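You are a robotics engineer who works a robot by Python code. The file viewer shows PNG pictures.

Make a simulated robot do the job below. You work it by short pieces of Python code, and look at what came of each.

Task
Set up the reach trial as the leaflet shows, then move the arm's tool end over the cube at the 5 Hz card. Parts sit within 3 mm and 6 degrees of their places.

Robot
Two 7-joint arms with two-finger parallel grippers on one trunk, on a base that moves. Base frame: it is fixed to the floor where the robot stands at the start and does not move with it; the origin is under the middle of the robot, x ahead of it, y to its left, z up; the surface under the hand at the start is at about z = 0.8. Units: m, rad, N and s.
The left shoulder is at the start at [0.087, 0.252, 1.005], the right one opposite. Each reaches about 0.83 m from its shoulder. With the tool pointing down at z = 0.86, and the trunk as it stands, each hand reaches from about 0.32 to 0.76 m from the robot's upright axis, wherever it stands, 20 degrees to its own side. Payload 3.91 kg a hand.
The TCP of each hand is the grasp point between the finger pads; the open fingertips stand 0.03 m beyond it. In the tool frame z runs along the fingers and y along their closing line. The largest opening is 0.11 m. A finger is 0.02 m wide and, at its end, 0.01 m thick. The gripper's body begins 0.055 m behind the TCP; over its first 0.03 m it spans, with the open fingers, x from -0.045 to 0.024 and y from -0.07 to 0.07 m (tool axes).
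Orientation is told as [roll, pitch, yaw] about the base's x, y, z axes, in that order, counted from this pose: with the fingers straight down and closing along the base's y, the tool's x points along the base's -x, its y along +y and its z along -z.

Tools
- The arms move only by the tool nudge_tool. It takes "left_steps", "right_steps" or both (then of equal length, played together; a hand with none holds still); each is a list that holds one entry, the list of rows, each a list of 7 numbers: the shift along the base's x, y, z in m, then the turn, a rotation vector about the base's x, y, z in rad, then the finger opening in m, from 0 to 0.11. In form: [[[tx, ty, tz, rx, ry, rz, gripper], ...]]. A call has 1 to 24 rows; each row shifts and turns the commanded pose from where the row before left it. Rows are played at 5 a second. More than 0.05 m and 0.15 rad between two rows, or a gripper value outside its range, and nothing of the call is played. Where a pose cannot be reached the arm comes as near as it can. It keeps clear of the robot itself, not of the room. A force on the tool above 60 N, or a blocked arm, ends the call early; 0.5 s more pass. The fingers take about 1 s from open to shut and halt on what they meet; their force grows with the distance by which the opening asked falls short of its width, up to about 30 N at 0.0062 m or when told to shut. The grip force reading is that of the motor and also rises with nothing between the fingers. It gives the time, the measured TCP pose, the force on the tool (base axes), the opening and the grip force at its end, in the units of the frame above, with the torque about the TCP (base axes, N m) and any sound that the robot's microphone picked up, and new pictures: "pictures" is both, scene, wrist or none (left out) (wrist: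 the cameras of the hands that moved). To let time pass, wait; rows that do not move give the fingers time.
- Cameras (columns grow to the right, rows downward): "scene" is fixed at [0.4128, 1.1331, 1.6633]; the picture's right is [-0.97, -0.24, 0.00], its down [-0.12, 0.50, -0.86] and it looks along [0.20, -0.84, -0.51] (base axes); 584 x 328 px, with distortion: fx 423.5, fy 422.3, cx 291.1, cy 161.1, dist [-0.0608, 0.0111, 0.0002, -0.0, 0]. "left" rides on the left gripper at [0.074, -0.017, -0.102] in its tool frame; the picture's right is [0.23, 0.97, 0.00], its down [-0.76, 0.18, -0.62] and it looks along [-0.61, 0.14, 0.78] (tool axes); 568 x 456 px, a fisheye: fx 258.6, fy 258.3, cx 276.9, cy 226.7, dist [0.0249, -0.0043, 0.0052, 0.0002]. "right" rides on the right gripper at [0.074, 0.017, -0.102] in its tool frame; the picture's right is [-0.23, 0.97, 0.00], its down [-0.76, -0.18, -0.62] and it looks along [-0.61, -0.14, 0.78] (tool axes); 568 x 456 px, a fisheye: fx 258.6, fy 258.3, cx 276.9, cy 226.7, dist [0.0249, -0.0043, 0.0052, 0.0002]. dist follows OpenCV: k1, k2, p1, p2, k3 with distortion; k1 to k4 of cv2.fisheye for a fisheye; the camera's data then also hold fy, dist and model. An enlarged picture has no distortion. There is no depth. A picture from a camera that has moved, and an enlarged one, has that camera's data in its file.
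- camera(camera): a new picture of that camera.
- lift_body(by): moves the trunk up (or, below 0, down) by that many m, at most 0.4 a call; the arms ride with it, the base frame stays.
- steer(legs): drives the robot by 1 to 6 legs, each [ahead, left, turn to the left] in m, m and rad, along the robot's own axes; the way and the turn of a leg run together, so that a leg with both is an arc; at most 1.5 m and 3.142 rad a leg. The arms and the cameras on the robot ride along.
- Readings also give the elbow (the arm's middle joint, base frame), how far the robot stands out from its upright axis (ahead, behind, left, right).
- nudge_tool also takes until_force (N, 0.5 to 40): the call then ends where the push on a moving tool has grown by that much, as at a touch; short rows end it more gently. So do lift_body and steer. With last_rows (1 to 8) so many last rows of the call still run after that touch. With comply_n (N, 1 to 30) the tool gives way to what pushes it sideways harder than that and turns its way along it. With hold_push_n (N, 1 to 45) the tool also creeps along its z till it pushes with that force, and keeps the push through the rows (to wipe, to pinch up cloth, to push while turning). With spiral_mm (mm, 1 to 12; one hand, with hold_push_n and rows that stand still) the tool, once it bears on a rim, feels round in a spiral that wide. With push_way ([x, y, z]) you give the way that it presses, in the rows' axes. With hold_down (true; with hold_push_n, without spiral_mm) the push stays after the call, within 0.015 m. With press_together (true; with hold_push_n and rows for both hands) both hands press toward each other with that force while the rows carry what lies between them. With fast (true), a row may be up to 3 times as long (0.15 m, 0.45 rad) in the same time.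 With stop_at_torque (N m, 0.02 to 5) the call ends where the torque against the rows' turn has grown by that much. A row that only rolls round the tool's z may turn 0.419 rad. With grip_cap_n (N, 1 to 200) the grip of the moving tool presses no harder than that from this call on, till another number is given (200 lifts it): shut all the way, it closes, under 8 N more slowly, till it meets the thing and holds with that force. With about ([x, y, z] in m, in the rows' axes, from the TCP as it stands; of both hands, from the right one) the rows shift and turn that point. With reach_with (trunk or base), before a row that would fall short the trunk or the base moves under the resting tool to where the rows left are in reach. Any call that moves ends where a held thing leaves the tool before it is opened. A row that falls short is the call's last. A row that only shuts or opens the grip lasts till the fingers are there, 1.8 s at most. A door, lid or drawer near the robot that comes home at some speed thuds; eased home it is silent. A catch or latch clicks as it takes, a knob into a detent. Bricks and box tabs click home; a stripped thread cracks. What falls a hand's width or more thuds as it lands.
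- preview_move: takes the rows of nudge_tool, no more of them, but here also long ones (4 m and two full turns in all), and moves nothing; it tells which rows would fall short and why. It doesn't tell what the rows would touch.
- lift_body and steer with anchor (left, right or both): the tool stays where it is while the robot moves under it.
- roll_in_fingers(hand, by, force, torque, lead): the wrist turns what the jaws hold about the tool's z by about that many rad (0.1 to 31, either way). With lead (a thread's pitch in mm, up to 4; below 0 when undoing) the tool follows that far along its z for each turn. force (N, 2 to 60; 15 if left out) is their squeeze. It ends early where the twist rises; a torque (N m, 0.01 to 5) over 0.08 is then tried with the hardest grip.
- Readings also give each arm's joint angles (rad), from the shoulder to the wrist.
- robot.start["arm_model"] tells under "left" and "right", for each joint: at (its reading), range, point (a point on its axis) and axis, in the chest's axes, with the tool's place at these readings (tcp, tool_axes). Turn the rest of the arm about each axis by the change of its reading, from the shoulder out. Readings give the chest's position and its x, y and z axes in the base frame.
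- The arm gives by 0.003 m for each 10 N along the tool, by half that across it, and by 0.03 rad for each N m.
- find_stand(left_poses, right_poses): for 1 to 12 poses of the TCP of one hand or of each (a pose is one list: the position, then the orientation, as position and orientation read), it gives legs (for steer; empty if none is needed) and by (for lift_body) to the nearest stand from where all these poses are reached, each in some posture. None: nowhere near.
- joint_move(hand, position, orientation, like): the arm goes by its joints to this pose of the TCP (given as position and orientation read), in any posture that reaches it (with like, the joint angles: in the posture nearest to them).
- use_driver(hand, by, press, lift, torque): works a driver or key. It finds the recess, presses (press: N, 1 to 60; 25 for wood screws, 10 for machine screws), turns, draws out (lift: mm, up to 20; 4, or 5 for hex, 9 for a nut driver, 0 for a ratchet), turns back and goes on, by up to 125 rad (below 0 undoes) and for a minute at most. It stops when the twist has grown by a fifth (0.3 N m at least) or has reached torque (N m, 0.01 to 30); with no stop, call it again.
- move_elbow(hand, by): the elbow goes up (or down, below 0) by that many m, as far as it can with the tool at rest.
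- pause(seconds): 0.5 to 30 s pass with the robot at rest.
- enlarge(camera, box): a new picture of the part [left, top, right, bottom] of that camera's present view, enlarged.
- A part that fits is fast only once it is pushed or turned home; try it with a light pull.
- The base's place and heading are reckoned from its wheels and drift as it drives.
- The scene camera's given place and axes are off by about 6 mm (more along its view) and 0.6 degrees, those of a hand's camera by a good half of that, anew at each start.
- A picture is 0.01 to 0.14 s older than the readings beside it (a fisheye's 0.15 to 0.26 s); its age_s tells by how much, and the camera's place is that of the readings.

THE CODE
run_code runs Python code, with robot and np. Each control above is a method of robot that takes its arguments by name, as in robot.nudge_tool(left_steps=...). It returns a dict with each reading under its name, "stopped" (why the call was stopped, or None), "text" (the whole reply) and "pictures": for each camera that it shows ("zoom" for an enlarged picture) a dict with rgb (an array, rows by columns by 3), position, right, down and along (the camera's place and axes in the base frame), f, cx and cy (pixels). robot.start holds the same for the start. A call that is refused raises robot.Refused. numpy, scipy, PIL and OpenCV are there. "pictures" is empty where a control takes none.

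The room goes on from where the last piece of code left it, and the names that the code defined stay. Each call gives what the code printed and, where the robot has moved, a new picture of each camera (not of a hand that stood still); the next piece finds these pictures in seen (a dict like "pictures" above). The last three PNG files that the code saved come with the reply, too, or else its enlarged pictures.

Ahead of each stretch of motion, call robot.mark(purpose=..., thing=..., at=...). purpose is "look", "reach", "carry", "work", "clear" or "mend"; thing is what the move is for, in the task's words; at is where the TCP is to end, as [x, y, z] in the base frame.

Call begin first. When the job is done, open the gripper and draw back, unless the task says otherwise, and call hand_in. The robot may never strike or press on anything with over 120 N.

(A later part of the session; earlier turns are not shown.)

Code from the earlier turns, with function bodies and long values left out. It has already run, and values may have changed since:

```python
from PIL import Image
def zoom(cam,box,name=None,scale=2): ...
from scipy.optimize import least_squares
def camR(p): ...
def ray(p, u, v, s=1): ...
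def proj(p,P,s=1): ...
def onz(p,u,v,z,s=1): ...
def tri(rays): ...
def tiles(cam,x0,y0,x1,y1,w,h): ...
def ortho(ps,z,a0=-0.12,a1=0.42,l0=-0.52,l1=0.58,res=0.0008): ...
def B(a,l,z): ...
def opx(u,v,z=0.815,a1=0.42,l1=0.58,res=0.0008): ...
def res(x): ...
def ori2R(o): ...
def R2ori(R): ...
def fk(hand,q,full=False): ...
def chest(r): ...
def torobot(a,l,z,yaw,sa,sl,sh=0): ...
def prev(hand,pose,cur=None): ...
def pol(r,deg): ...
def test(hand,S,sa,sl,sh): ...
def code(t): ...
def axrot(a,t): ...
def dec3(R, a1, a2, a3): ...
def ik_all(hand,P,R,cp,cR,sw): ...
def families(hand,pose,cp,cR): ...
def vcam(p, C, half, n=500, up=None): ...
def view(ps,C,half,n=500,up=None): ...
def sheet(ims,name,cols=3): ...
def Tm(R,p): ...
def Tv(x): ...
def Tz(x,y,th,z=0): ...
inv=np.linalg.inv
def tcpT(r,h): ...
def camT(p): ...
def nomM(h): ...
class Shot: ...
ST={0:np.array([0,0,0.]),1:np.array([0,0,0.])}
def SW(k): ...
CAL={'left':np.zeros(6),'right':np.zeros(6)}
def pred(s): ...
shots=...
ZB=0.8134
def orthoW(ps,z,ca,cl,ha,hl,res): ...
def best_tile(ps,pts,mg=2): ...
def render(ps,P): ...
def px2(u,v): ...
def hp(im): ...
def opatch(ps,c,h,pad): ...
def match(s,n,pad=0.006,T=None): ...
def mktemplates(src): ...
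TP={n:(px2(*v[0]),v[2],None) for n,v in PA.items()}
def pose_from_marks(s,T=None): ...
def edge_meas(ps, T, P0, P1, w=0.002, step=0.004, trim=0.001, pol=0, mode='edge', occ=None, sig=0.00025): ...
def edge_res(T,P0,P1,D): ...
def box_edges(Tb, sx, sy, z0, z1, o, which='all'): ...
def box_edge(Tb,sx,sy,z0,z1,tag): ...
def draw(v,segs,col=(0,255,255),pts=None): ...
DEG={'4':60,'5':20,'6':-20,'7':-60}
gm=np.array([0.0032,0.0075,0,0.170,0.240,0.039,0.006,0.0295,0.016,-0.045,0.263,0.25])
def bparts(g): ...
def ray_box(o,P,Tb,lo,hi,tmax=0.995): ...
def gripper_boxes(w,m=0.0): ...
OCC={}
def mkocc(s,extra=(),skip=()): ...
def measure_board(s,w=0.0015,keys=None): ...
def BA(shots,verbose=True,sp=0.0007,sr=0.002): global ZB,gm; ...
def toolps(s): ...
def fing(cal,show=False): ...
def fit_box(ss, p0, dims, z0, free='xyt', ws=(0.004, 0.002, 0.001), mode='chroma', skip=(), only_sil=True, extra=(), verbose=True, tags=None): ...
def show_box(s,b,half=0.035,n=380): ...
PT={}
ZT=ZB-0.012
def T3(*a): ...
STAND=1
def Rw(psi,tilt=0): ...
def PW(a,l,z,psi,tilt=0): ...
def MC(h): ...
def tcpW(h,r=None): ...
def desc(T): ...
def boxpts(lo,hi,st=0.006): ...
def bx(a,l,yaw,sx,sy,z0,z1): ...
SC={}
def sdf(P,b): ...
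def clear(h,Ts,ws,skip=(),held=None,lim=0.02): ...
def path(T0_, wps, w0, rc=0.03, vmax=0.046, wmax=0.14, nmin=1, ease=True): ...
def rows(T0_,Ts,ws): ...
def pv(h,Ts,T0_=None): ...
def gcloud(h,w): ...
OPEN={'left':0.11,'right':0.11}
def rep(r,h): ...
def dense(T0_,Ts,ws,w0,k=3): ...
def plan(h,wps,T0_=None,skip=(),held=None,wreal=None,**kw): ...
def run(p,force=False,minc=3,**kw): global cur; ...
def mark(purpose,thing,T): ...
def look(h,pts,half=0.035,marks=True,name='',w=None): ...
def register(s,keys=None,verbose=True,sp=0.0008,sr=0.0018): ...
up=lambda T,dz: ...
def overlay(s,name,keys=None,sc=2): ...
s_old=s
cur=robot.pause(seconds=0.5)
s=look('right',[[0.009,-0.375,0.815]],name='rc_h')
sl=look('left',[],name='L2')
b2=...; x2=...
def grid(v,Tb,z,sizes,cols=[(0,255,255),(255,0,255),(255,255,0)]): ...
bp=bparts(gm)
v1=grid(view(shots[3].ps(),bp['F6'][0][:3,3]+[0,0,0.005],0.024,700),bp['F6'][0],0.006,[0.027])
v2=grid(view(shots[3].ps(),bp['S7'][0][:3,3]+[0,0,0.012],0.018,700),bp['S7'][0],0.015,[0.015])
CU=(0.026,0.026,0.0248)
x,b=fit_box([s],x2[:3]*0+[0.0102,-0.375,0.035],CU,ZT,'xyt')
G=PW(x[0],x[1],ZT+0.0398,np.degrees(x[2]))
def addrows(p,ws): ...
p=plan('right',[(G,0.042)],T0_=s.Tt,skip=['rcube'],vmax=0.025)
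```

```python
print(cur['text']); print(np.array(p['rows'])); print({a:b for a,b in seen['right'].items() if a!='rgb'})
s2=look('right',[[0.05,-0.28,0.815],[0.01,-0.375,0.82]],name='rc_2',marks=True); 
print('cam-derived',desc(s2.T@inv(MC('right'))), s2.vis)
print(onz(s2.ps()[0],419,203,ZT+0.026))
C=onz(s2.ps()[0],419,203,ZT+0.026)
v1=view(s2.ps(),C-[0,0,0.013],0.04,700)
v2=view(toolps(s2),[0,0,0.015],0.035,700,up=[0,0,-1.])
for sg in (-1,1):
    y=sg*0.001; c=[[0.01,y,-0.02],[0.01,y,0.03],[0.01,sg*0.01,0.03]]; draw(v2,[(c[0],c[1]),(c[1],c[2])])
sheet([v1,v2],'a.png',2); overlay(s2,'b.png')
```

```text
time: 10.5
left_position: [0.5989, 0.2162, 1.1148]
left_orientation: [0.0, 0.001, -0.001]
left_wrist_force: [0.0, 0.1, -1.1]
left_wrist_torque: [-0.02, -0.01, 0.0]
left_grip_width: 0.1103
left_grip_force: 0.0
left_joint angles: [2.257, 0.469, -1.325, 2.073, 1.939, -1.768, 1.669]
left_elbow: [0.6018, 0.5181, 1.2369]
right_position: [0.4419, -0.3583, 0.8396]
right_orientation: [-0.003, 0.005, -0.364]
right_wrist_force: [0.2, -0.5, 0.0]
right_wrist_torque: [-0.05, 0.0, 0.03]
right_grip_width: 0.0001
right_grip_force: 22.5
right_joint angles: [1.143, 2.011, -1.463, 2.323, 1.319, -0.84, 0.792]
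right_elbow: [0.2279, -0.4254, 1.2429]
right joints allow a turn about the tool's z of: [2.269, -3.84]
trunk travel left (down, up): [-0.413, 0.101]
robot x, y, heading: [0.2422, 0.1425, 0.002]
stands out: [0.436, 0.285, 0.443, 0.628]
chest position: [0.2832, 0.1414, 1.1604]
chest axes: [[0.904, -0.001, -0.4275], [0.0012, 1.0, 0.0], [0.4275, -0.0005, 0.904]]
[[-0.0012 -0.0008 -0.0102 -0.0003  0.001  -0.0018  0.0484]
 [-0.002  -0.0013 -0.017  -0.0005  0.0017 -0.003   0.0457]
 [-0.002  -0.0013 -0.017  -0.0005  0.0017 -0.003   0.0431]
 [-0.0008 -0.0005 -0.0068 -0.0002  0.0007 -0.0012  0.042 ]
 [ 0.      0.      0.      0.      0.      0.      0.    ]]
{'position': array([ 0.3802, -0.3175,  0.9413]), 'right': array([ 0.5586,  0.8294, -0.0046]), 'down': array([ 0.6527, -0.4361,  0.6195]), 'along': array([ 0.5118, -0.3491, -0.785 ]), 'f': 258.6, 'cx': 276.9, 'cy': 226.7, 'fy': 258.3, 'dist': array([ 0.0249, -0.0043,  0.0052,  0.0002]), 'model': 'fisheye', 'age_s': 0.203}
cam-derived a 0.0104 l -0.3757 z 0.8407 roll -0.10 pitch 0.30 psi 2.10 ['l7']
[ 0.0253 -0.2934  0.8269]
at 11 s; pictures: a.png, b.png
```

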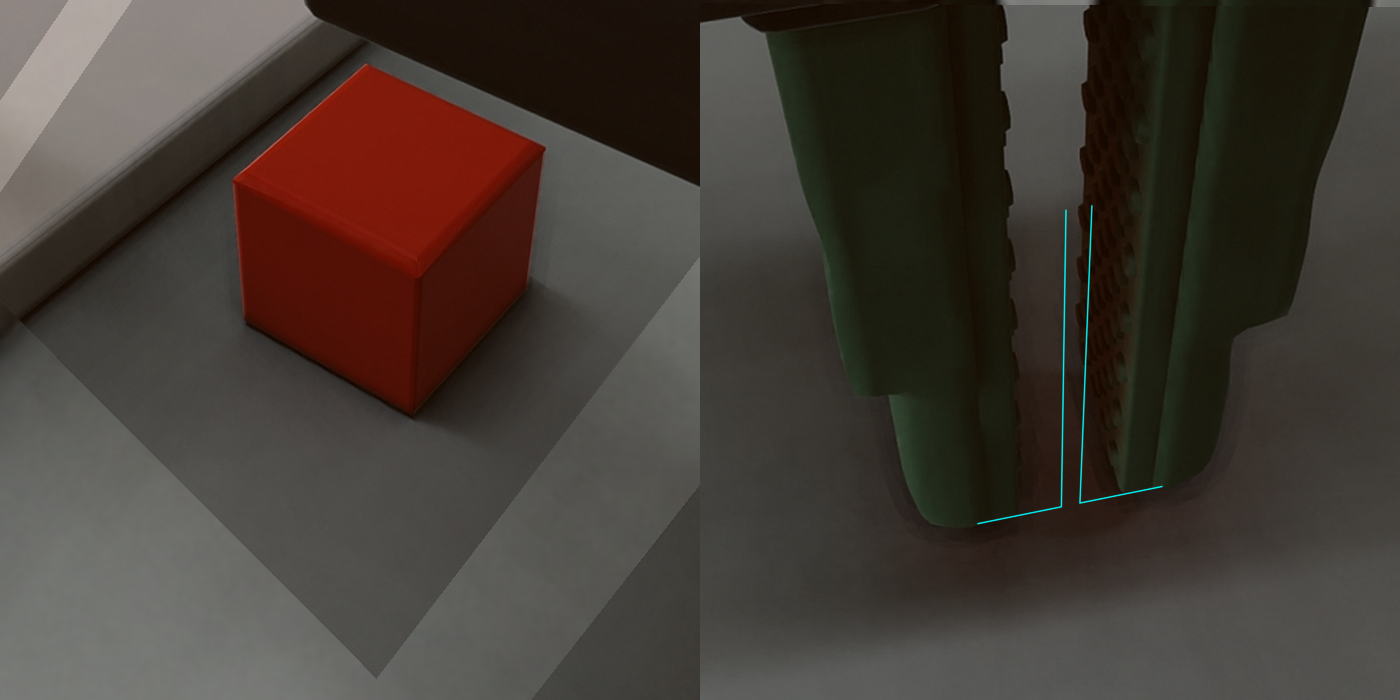

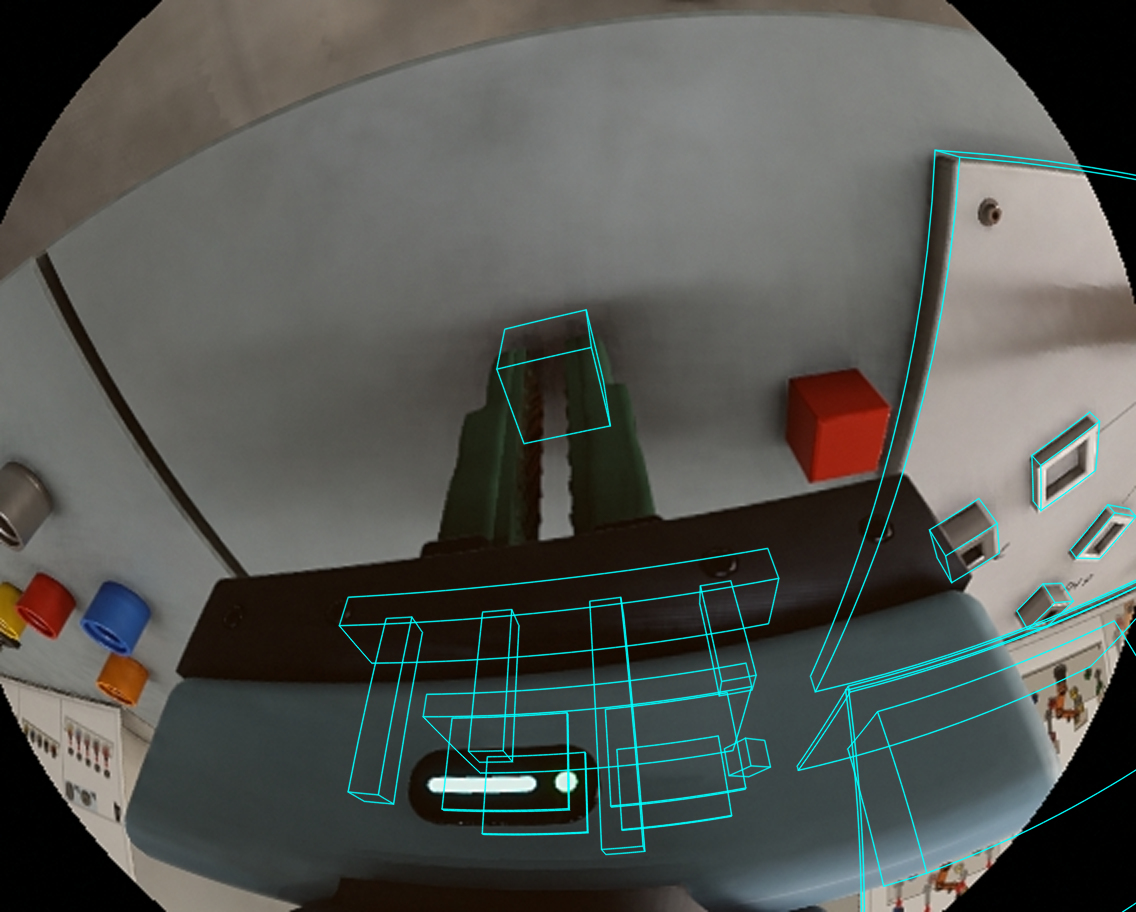

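```python
best=None
for y0_ in (-30,-15,0,15,30,45):
    x,b=fit_box([s2],(0.025,-0.293,np.radians(y0_)),(0.0255,0.0255,0.0255),ZT,'xyt',ws=(0.006,0.004,0.002,0.001))
x,b=fit_box([s2],(0.025,-0.293,np.radians(-12)),(0.0255,0.0255,0.0255),ZT,'xyt',ws=(0.006,0.004,0.002,0.001))
x2,b2=fit_box([s2],x[:3],(0.0255,0.0255,0.0255),ZT,'xytabh',ws=(0.002,0.001))
v=view(s2.ps(),b2[0][:3,3]+[0,0,0.013],0.024,750); v0=view(s.ps(),[0.0102,-0.375,ZT+0.013],0.024,750)
for q in (v,v0): q['rgb']=np.clip(q['rgb'].astype(float)*1.8,0,255).astype(np.uint8)
sheet([v,v0],'a.png',2); sheet([show_box(s2,b2,0.03,500)],'b.png',1)
```

```text
[ 0.0314 -0.2898] -43.7 [0.0255 0.0255 0.0255 0.8009] n 9 med 0.01
[ 0.0354 -0.286 ] 1.8 [0.0255 0.0255 0.0255 0.8009] n 9 med 0.32
[ 0.0425 -0.2858] 1.3 [0.0255 0.0255 0.0255 0.8009] n 19 med 0.20
[ 0.02   -0.2987] 37.6 [0.0255 0.0255 0.0255 0.8009] n 6 med 0.10
[ 0.0322 -0.2898] 48.8 [0.0255 0.0255 0.0255 0.8009] n 9 med 0.02
[ 0.0302 -0.2896] 39.0 [0.0255 0.0255 0.0255 0.8009] n 8 med 0.34
[ 0.0376 -0.2859] 1.4 [0.0255 0.0255 0.0255 0.8009] n 10 med 0.31
[ 0.0376 -0.286 ] 1.1 [0.0255 0.0252 0.0253 0.8009] n 13 med 0.03
at 11 s; pictures: a.png, b.png
```

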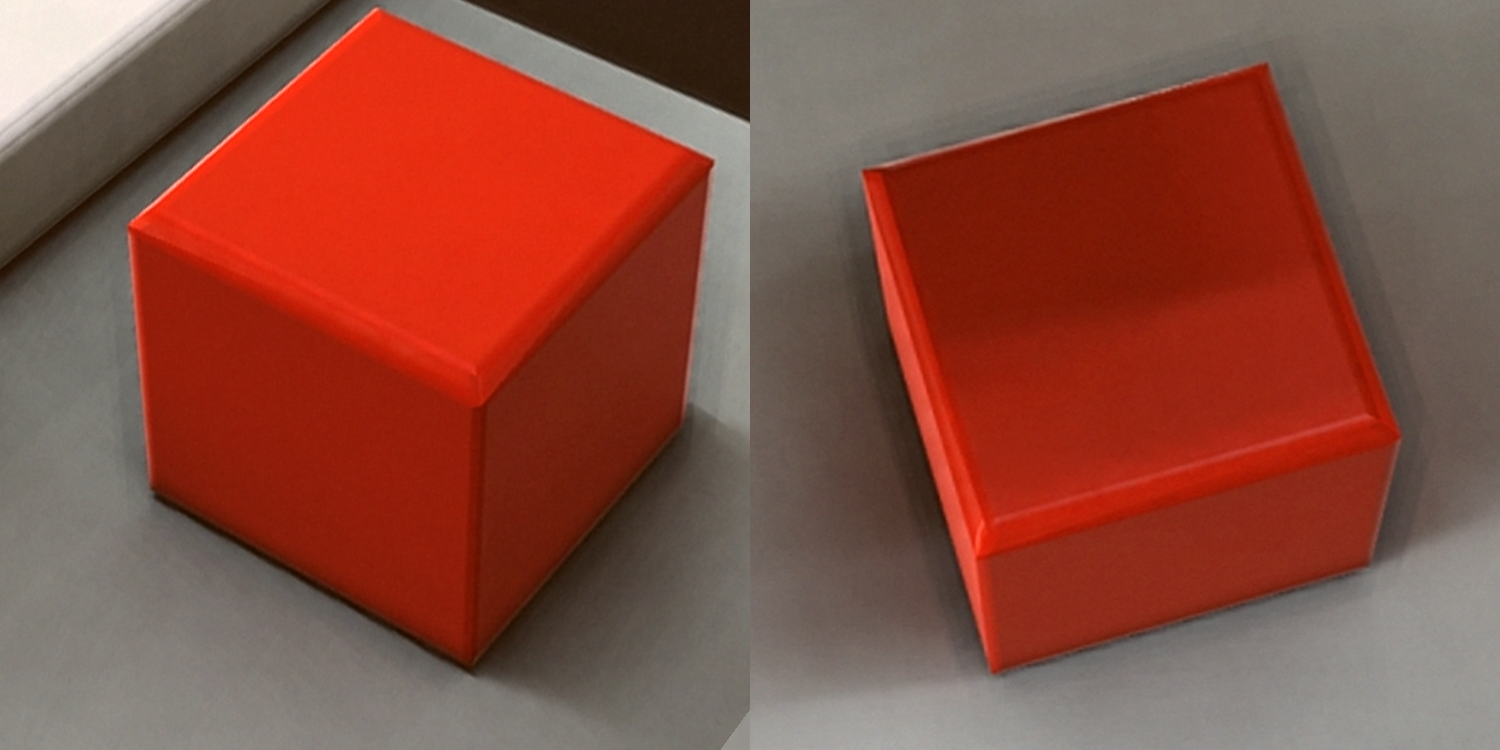

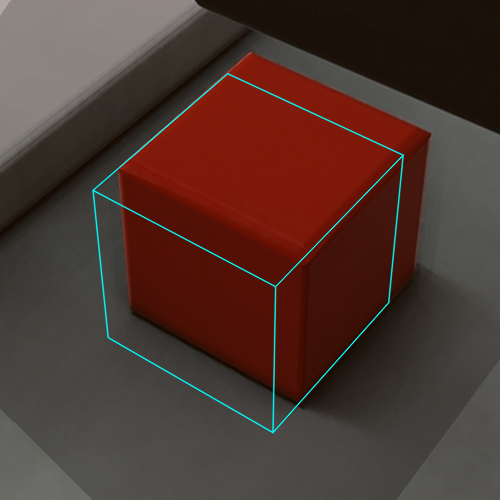

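```python
x,b=fit_box([s2],(0.0425,-0.2858,np.radians(1.5)),CU,ZT,'xyt',ws=(0.003,0.002,0.001)); PT['rcube']=x
SC['rcube']=bx(x[0],x[1],np.degrees(x[2]),0.026,0.026,ZT,ZT+0.026)
CYL={'toybase','toyel','toyring','knob','probe','sleeve'}
_sdf=sdf
def sdf(P,b):
    if any(SC.get(k) is b for k in CYL):
        Ti=inv(b[0]); Q=P@Ti[:3,:3].T+Ti[:3,3]
        d=np.stack([np.hypot(Q[:,0],Q[:,1])-b[2][0],np.maximum(b[1][2]-Q[:,2],Q[:,2]-b[2][2])],1)
        return np.linalg.norm(np.maximum(d,0),axis=1)+np.minimum(d.max(1),0)
    return _sdf(P,b)
def grasp(a,l,ztip,psi,tilt=0):
    # pads' lowest corner at ztip; the point 8 mm up the pads lies over (a,l)
    T=PW(a,l,0,psi,tilt)@Tz(0,0,0,-0.022); low=min((T@[sx*0.01,0,0.03,1])[2] for sx in (-1,1)); return up(T,ztip-low)
for psi,tl in [(1.5,0),(1.5,-8),(91.5,0),(91.5,8)]:
    T=grasp(x[0],x[1],ZT+0.0098,psi,tl); print(psi,tl,clear('right',[T,up(T,0.03),up(T,0.06)],0.038,skip=['rcube'],lim=0.03))
sheet([show_box(s2,b,0.03,500)],'b.png',1)
```

```text
[ 0.0429 -0.2857] 2.0 [0.026  0.026  0.0248 0.8009] n 20 med 0.46
1.5 0 {'body/toyring': (3.8, 0), 'fing/board': (4.5, 0), 'fing/table': (9.8, 0), 'body/toyfore': (18.5, 0), 'cam/toyring': (24.0, 0), 'fing/toyring': (26.4, 1)}
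1.5 -8 {'fing/board': (4.5, 0), 'fing/table': (9.7, 0), 'body/toyring': (13.0, 1), 'cam/toyring': (20.2, 0), 'body/toyfore': (22.5, 1), 'fing/toyring': (28.9, 2)}
91.5 0 {'fing/table': (9.8, 0), 'body/toyring': (10.8, 0), 'fing/board': (23.9, 0), 'body/toyfore': (29.5, 0)}
91.5 8 {'fing/table': (9.7, 0), 'fing/board': (22.9, 0), 'body/toyring': (23.0, 1)}
at 11 s; pictures: b.png
```

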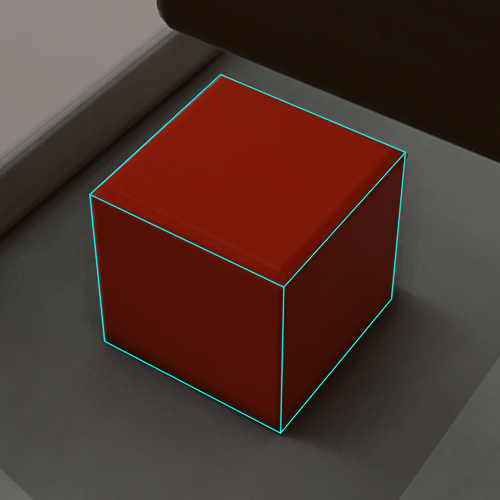

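```python
G=grasp(x[0],x[1],ZT+0.0098,92.0); mark('mend','red cube',G)
s2.Tt=s2.T@inv(MC('right')); OPEN['right']=0.0
p=plan('right',[(PW(0.018,-0.355,0.885,25),0.02),(PW(x[0],x[1]-0.008,0.885,88),0.046),(up(G,0.022),0.046),(G,0.046)],T0_=s2.Tt,rc=0.015,vmax=0.04)
if run(p):
    s3=look('right',[[x[0],x[1],0.815]],name='rc_3',marks=True); print(s3.vis); print('cam-derived',desc(s3.T@inv(MC('right'))))
    x3,b=fit_box([s3],x[:3],CU,ZT,'xyt',ws=(0.003,0.002,0.001)); sheet([show_box(s3,b,0.035,500)],'b.png',1)
```

```text
13 rows; every row is in reach ; clearance {'fing/table': (9.8, 38), 'fing/rcube': (9.9, 35), 'body/toyring': (11.2, 38)}
stopped: None | a 0.0416 l -0.2837 z 0.8389 roll -0.29 pitch -0.34 psi 92.11 | F [-0.3, 0.0, 0.4] Tq [-0.01, 0.02, 0.01] w 0.0462 gf 0.0 
  q [1.031, 1.766, -1.168, 2.372, 1.253, -1.052, -0.482] elbow [-0.095 -0.513  1.187]
  >> right joints allow a turn about the tool's z of: [3.491, -2.443]
[]
cam-derived a 0.0419 l -0.2872 z 0.8409 roll -0.16 pitch -0.30 psi 92.17
[ 0.0411 -0.2872] 1.5 [0.026  0.026  0.0248 0.8009] n 31 med 0.51
at 14 s; pictures: scene, right, b.png
```

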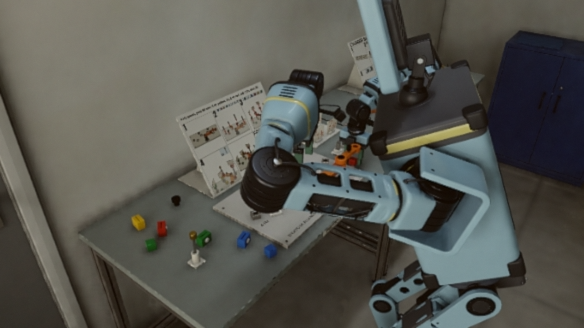

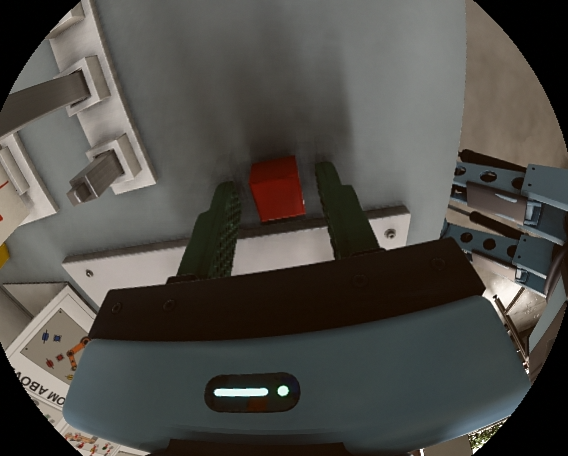

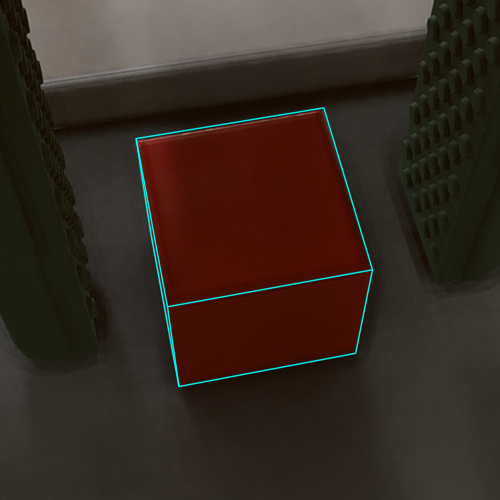

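```python
def grip(h,w=0.0,**kw):
    global cur
    cur=robot.nudge_tool(**{h+'_steps':[[[0,0,0,0,0,0,w]]]},**kw); OPEN[h]=w; rep(cur,h); return cur[h+'_grip_width']
def settle(t=0.5):
    global cur
    cur=robot.pause(seconds=t); return cur
def heldpts(H,dims): return boxpts([-dims[0]/2,-dims[1]/2,0],[dims[0]/2,dims[1]/2,dims[2]],0.005)@H[:3,:3].T+H[:3,3]
w=grip('right')
s3.Tt=s3.T@inv(MC('right'))
H=inv(s3.Tt)@Tz(x3[0],x3[1],np.radians(92.17),ZT); H[1,3]=0; print(H)
if 0.02<w<0.028:
    SC.pop('rcube')
    Ot=Tz(*pol(0.17,-20),np.radians(70),ZB); G=Ot@inv(H); mark('carry','red cube',G)
    T_=s3.Tt
    p=plan('right',[(up(T_,0.03),0),(PW(0.075,-0.285,0.955,92),0),(PW(0.14,-0.15,0.945,78),0),(up(G,0.06),0),(up(G,0.032),0)],T0_=T_,held=heldpts(H,CU),wreal=0.026,rc=0.03,skip=['table'])
    run(p)
```

```text
stopped: None | a 0.0417 l -0.2837 z 0.8388 roll -0.29 pitch -0.34 psi 92.11 | F [-0.6, -0.2, 1.4] Tq [0.02, 0.0, 0.01] w 0.0249 gf 29.6 
  q [1.031, 1.768, -1.168, 2.372, 1.253, -1.052, -0.482] elbow [-0.095 -0.513  1.187]
  >> right joints allow a turn about the tool's z of: [3.491, -2.443]
[[-1.     -0.0001 -0.0053  0.0002]
 [-0.      1.     -0.0028  0.    ]
 [ 0.0053 -0.0028 -1.      0.04  ]
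 [ 0.      0.      0.      1.    ]]
10 rows; every row is in reach ; clearance {'body/toyring': (13.6, 0)}
stopped: None | a 0.1609 l -0.0558 z 0.8820 roll -0.23 pitch 0.06 psi 69.88 | F [-0.3, -0.3, -0.2] Tq [-0.01, 0.0, -0.01] w 0.0249 gf 30.1 
  q [1.367, 0.86, -0.984, 1.939, 1.208, -1.772, 0.098] elbow [ 0.059 -0.344  1.024]
  >> right joints allow a turn about the tool's z of: [2.967, -3.142]
at 17 s; pictures: scene, right
```

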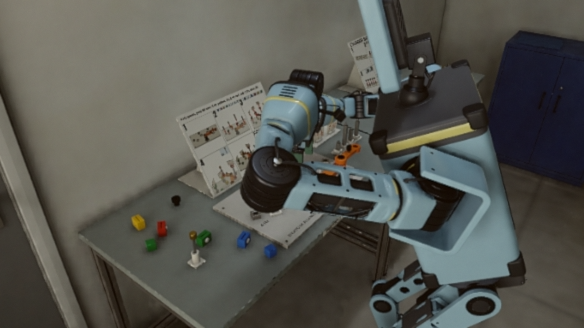

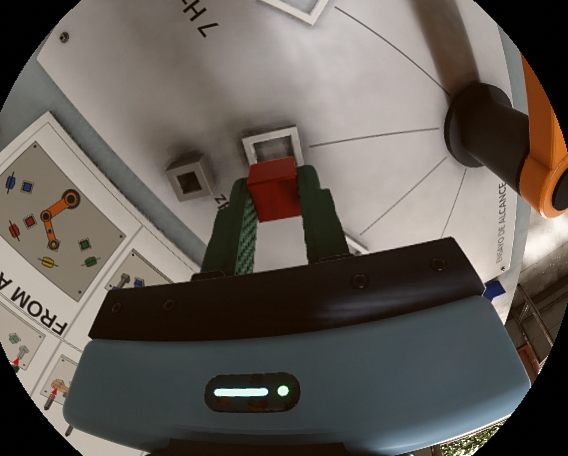

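```python
def held_box(s,H,dims,m=0.002): return (s.T@inv(MC(s.cam))@H,[-dims[0]/2-m,-dims[1]/2-m,-m],[dims[0]/2+m,dims[1]/2+m,dims[2]+m])
def fit_held(s,H,dims,z0=0,sig=(0.002,0.0003,0.0008,0.004,0.03,0.004),ws=(0.003,0.0015,0.0008),mode='chroma',tags='tbv',only_sil=True,m=0.0005,show=True,half=0.025):
    # pose of a held box in the tool frame; prior sig in the box's own axes
    Tc=MC(s.cam); ps=s.ps(Tc); x=np.zeros(6); bl=[(np.eye(4),lo,hi) for lo,hi in gripper_boxes(s.w+0.002,m)]
    occ=lambda o,C:any(ray_box(o,C,*b) for b in bl)
    mk=lambda x:(H@Tv(x),dims[0],dims[1],z0,dims[2])
    for w in ws:
        ob=[]
        for tag,P0,P1,sil in box_edges(*mk(x),Tc[:3,3]):
            if (only_sil and not sil) or tag[0] not in tags: continue
            mm=edge_meas(ps,Tc,P0,P1,w,step=0.004,trim=0.0015,occ=occ,mode=mode)
            if mm: ob.append((tag,np.array([a for a,_ in mm])))
        f=lambda y:np.concatenate([edge_res(Tc,*box_edge(*mk(y),tag),D)/0.0002 for tag,D in ob]+[y/np.array(sig)])
        so=least_squares(f,x,loss='soft_l1',x_scale=0.001); x=so.x
    print('held',np.round(x*1000,1),[(t,len(D)) for t,D in ob],'med %.2f'%np.median(np.abs(so.fun[:-6])))
    Hn=H@Tv(x); v=view(ps,(Hn@[0,0,(z0+dims[2])/2,1])[:3],half,600,up=[0,0,-1.]); v['rgb']=np.clip(v['rgb'].astype(float)*1.4,0,255).astype(np.uint8)
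    draw(v,[(e[1],e[2]) for e in box_edges(*mk(x),Tc[:3,3])])
    return Hn,v
def hover_look(h,H,dims,target,name,extra=()):
    C=(tcpW(h)@H@[0,0,dims[2]/2,1])[:3]
    s=look(h,[[*C,0.022],[*target,0.028],*extra],name=name); s.rd=tcpT(cur,h)
    OCC['held']=[held_box(s,H,dims)]; register(s); OCC.pop('held'); print('  read:',desc(tcpW(h)))
    return s
def show_target(s,k,half=0.035):
    b=bparts(gm)[k]; return show_box(s,b,half,600)
settle()
s4=hover_look('right',H,CU,[*pol(0.17,-20),ZB],'rc_4')
H2,v=fit_held(s4,H,CU)
sheet([v,show_target(s4,'F6')],'a.png',2)
print('cube:',(s4.Tt@H2)[:3,3],'target',Ot[:3,3])
```

```text
reg [] 24 edges; med 0.64 dev [ 0.6  0.   0.1  0.  -0.4 -3.5] 
  tool: a 0.1595 l -0.0567 z 0.8841 roll -0.21 pitch -0.01 psi 70.11
  read: a 0.1609 l -0.0559 z 0.8820 roll -0.17 pitch 0.06 psi 69.99
held [  1.   -0.1  -0.7  -1.6 -15.3   0.8] [(('b', 0), 1), (('b', 1), 6), (('t', 2), 6), (('v', 2), 5), (('t', 3), 6)] med 0.48
cube: [ 0.16   -0.056   0.8434] target [ 0.1597 -0.0581  0.8128]
at 17 s; pictures: scene, a.png
```

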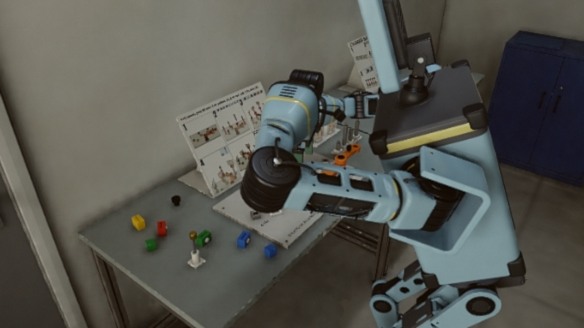

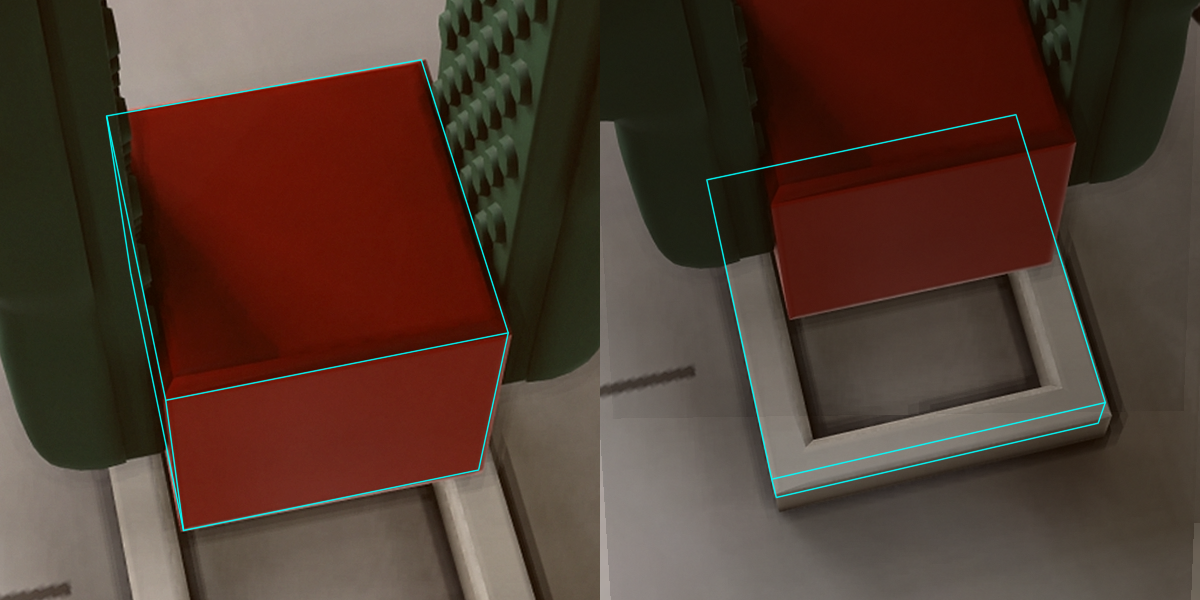

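```python
print(s4.vis)
s4.T=pred(s4); ims=[]
for n in TP:
    m=match(s4,n,0.008); print(n,None if m is None else (round(float(m[1]),2),np.round(m[2]*1000,1)))
Image.fromarray(orthoW(s4.ps(),ZB,0.11,0,0.18,0.28,0.0004)).save('a.png')
```

```text
[]
4 (0.1, array([0.3, 6.8]))
5 None
6 (0.56, array([ 0.1, -1.7]))
7 None
E (0.58, array([-0.9, -0.1]))
D (0.74, array([-0.9, -0.6]))
C (0.77, array([-0.9, -1. ]))
l4 None
l5 (0.84, array([-0.1, -1.7]))
l6 (0.99, array([-0.3, -1.6]))
l7 None
at 17 s; pictures: a.png
```

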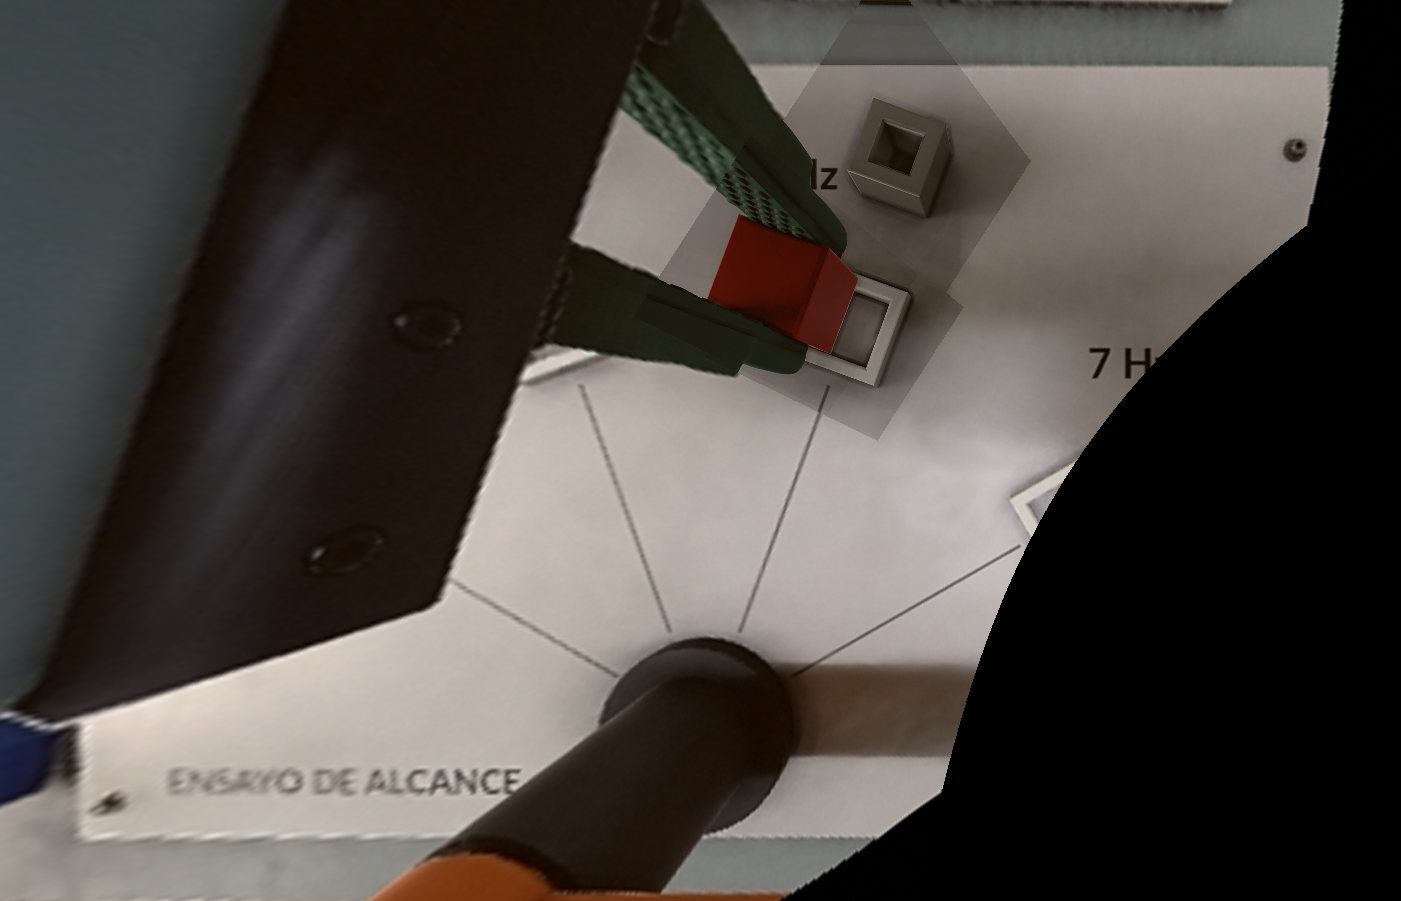

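```python
def gripper_boxes(w,m=0.0):
    hw=max(0.055,w/2+0.014)
    bx_=[([-0.047,-0.055,-0.125],[0.0245,0.055,-0.059]),([-0.02,-hw,-0.075],[0.015,hw,-0.054])][:2]
    bx_=[bx_[0]]; 
    for sg in (1,-1):
        for (t,x,z0,z1) in [(0.011,0.0105,0.005,0.03),(0.019,0.012,-0.06,0.011)]:
            ys=sorted([sg*(w/2-m*0.5),sg*(w/2+t+m)]); bx_.append(([-x-m,ys[0],z0],[x+m,ys[1],z1+m]))
    return bx_
LINES={k:(np.r_[pol(0.045,dg),0],np.r_[pol(0.14,dg),0]) for k,dg in DEG.items()}
_box_edge=box_edge
def board_edge(bp,k,tag):
    if k[0]=='L': a,b=LINES[k[1]]; return a+[0,0,ZB],b+[0,0,ZB]
    return box_edge(*bp[k],tag)
def box_edge(Tb,sx,sy,z0,z1,tag):
    if tag[0]=='L': return (Tb@[-sx/2,0,0,1])[:3],(Tb@[sx/2,0,0,1])[:3]
    return _box_edge(Tb,sx,sy,z0,z1,tag)
_bparts=bparts
def bparts(g):
    d=_bparts(g)
    for k,dg in DEG.items(): d['L'+k]=(Tz(0,0,np.radians(dg),ZB)@Tz(0.0925,0,0),0.095,0,0,0)
    return d
GONE=set()
def measure_board(s,w=0.0015,keys=None):
    s.eo=[]; occ=mkocc(s); ps=s.ps(); o=s.T[:3,3]
    for k,b in bparts(gm).items():
        if keys is not None and k[0] not in keys and k not in keys: continue
        if k[0]=='L':
            m=edge_meas(ps,s.T,*box_edge(*b,('L',0)),max(w,0.0015)*1.5,step=0.012,trim=0.001,occ=occ,mode='ridge')
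            if m: s.eo.append((k,('L',0),np.array([a for a,_ in m])))
            continue
        for tag,P0,P1,sil in box_edges(*b,o):
            if k=='B':
                if not(sil and tag[0]=='t'): continue
                m=edge_meas(ps,s.T,P0,P1,w*1.5,step=0.02,trim=0.005,occ=occ)
            elif sil and (k[0]=='S' or tag[0]=='t'): m=edge_meas(ps,s.T,P0,P1,w,step=0.007,trim=0.002,occ=occ)
            else: continue
            if m: s.eo.append((k,tag,np.array([a for a,_ in m])))
def register(s,verbose=True,sp=0.0012,sr=0.002,pad0=0.008):
    Tp=pred(s); s.T=Tp.copy(); x=np.zeros(6); bp=bparts(gm)
    def f(x):
        T=Tp@Tv(x); r=[x[:3]/sp,x[3:]/sr]
        for n,d in s.obs.items(): r.append(np.cross(np.r_[TP[n][0],ZB]-T[:3,3],T[:3,:3]@d)/(0.0001*max(1,np.linalg.norm(np.r_[TP[n][0],ZB]-T[:3,3])/0.2)))
        for kk,tag,D in s.eo: r.append(edge_res(T,*box_edge(*bp[kk],tag),D)/(0.00015 if kk[0]=='L' else 0.0003))
        return np.concatenate(r)
    for pad,w,keys in ((pad0,0.003,'LB'),(0.003,0.0015,None),(None,0.0008,None)):
        if pad:
            s.obs={}
            for n in s.vis:
                m=match(s,n,pad)
                if m and m[1]>0.85: s.obs[n]=m[0]
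        measure_board(s,w,keys)
        so=least_squares(f,x,loss='soft_l1',x_scale=0.001); x=so.x; s.T=Tp@Tv(x)
    s.Tt=s.T@inv(MC(s.cam)); s.J=so.jac
    if verbose:
        cnt={}
        for k,t,D in s.eo: cnt[k]=cnt.get(k,0)+len(D)
        print('reg',list(s.obs),cnt,'med %.2f'%np.median(np.abs(so.fun[6:])) if len(so.fun)>6 else '','dev',np.round(so.x*1000,1),'\n  tool:',desc(s.Tt))
    return s
s4=hover_look('right',H,CU,[*pol(0.17,-20),ZB],'rc_4')
H2,v=fit_held(s4,H,CU)
sheet([v,show_target(s4,'F6'),show_target(s4,'S6',0.025)],'a.png',3)
print('cube:',(s4.Tt@H2)[:3,3],'target',Ot[:3,3])
```

```text
reg ['E', 'D', 'l6'] {'F6': 5, 'S6': 15, 'F7': 1, 'B': 18, 'L4': 7, 'L5': 8, 'L6': 8, 'L7': 8} med 0.50 dev [ 0.8  1.3  1.8  1.5 -0.3 -2. ] 
  tool: a 0.1604 l -0.0550 z 0.8835 roll -0.14 pitch 0.06 psi 70.05
  read: a 0.1609 l -0.0559 z 0.8820 roll -0.17 pitch 0.06 psi 69.99
held [  1.   -0.1  -0.6  -1.6 -16.6   0.8] [(('b', 0), 1), (('b', 1), 6), (('t', 2), 6), (('v', 2), 5), (('t', 3), 6)] med 0.47
cube: [ 0.1608 -0.0544  0.8428] target [ 0.1597 -0.0581  0.8128]
at 17 s; pictures: a.png
```

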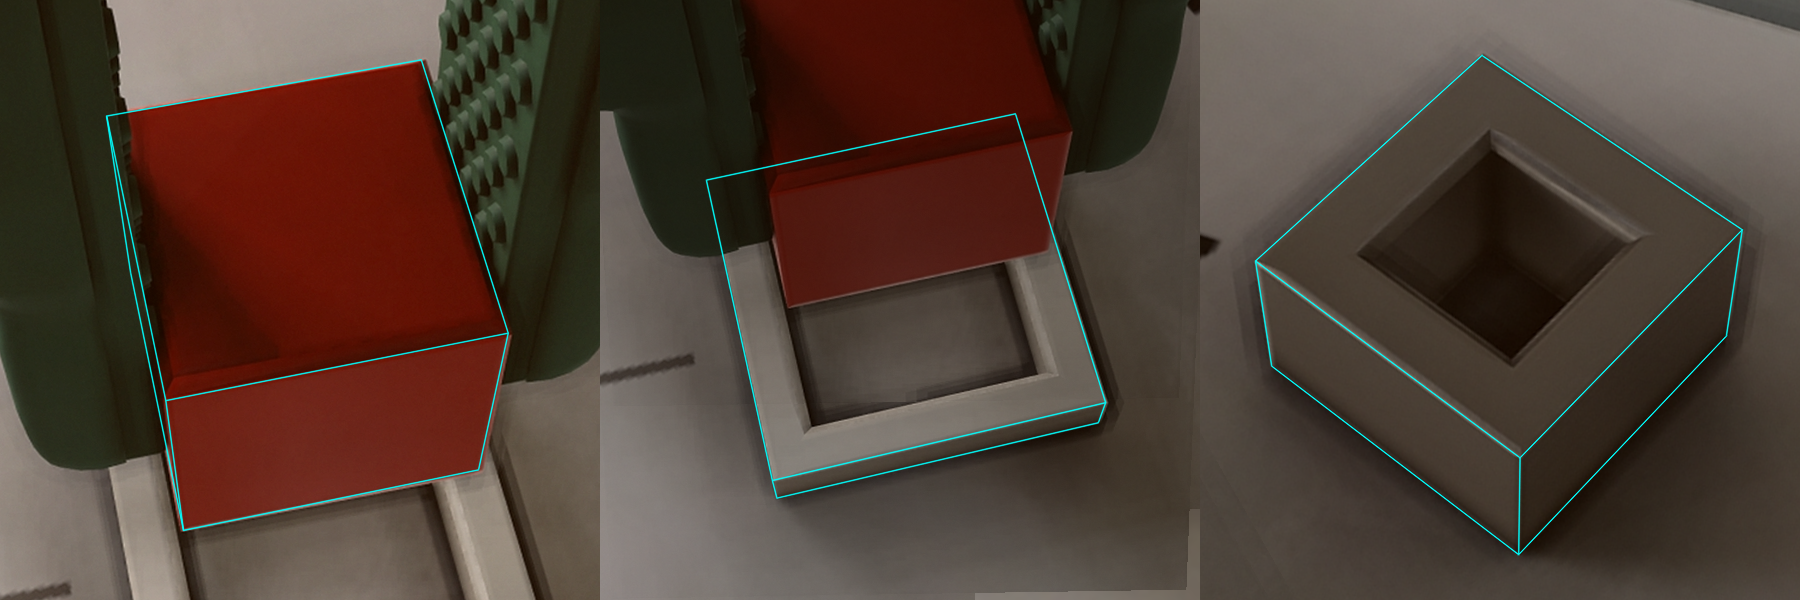

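```python
H2,v=fit_held(s4,H,CU,sig=(0.002,0.0003,0.0008,0.004,0.006,0.004))
def goalT(Ot,H,keep=None):
    return Ot@inv(H)
Hl=H2.copy(); Hl[:3,:3]=np.diag([-1.,1,-1])
G=Ot@inv(Hl)
p=plan('right',[(up(G,0.010),0)],T0_=s4.Tt,held=heldpts(Hl,CU),wreal=0.026,vmax=0.012)
run(p,minc=2); settle()
s5=hover_look('right',H2,CU,[*pol(0.17,-20),ZB],'rc_5')
print('cube:',(s5.Tt@H2)[:3,3],'target',Ot[:3,3]); sheet([show_target(s5,'F6'),show_target(s5,'S6',0.025)],'a.png',2)
```

```text
held [ 1.1 -0.2 -1.1 -1.2 -1.2  0.8] [(('b', 0), 2), (('b', 1), 6), (('t', 2), 6), (('v', 2), 5), (('t', 3), 6)] med 0.55
2 rows; every row is in reach ; clearance {'held/F6': (2.9, 5), 'held/board': (9.9, 5), 'fing/F6': (14.0, 5)}
stopped: None | a 0.1592 l -0.0606 z 0.8632 roll 0.17 pitch -0.23 psi 70.05 | F [-0.1, 0.2, -0.6] Tq [-0.01, -0.03, 0.03] w 0.0249 gf 30.5 
  q [1.326, 0.873, -0.993, 1.93, 1.183, -1.724, 0.079] elbow [ 0.054 -0.348  1.018]
  >> right joints allow a turn about the tool's z of: [2.967, -3.142]
reg ['E', 'D'] {'F6': 2, 'S6': 12, 'F7': 2, 'B': 19, 'L4': 5, 'L5': 8, 'L6': 8, 'L7': 8} med 0.66 dev [ 1.8  1.1  2.8  3.7 -0.3 -1.7] 
  tool: a 0.1596 l -0.0590 z 0.8635 roll 0.38 pitch -0.07 psi 70.10
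  read: a 0.1590 l -0.0602 z 0.8634 roll 0.17 pitch -0.23 psi 70.05
cube: [ 0.1598 -0.0581  0.8224] target [ 0.1597 -0.0581  0.8128]
at 19 s; pictures: scene, right, a.png
```

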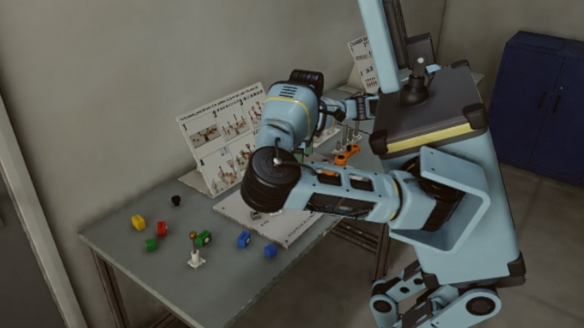

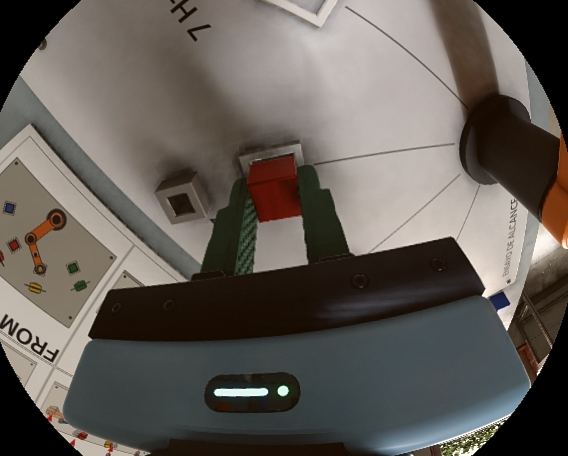

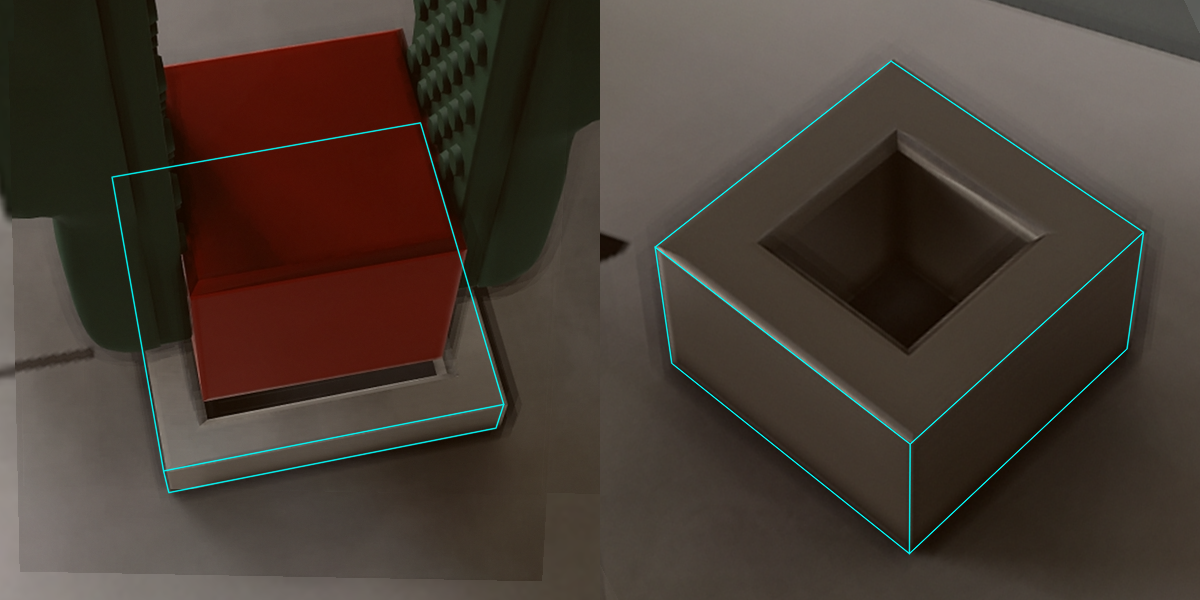

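```python
def down(h,dz,force=6,step=0.004,dxy=(0,0),**kw):
    global cur
    n=max(1,int(np.ceil(dz/step))); d=inv(SW(STAND))[:3,:3]@np.array([dxy[0],dxy[1],0])
    R_=[[0,0,-dz/n,0,0,0,OPEN[h]] for i in range(n)]; R_[0][0]=float(d[0]); R_[0][1]=float(d[1])
    z0=cur[h+'_position'][2]
    cur=robot.nudge_tool(**{h+'_steps':[R_]},until_force=force,**kw); rep(cur,h); print('  went down %.4f'%(z0-cur[h+'_position'][2])); return cur
down('right',0.0125,force=6)
s6=hover_look('right',H2,CU,[*pol(0.17,-20),ZB],'rc_6')
H3,v=fit_held(s6,H2,CU,sig=(0.002,0.0003,0.0008,0.004,0.006,0.004))
print('cube:',(s6.Tt@H3)[:3,3],'target',Ot[:3,3]); sheet([v,show_target(s6,'F6')],'a.png',2)
```

```text
stopped: None | a 0.1599 l -0.0601 z 0.8526 roll 0.11 pitch -0.46 psi 70.11 | F [1.8, 0.6, 0.6] Tq [0.03, -0.09, 0.03] w 0.0249 gf 30.1 
  q [1.307, 0.869, -1.002, 1.92, 1.161, -1.702, 0.072] elbow [ 0.048 -0.347  1.013]
  >> right joints allow a turn about the tool's z of: [3.142, -3.142]
  went down 0.0108
reg ['E', 'D'] {'F6': 2, 'S6': 13, 'F7': 1, 'B': 20, 'L4': 5, 'L5': 8, 'L6': 8, 'L7': 8} med 0.62 dev [ 0.4  3.1 -0.5  4.4  1.6  0.6] 
  tool: a 0.1599 l -0.0582 z 0.8537 roll 0.27 pitch -0.14 psi 70.13
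  read: a 0.1599 l -0.0601 z 0.8526 roll 0.11 pitch -0.46 psi 70.11
held [ 0.9 -0.4 -0.9  2.5 -6.3 -1. ] [(('b', 0), 4), (('b', 1), 6), (('v', 2), 5), (('t', 3), 6)] med 0.49
cube: [ 0.1609 -0.0566  0.8117] target [ 0.1597 -0.0581  0.8128]
at 20 s; pictures: scene, right, a.png
```

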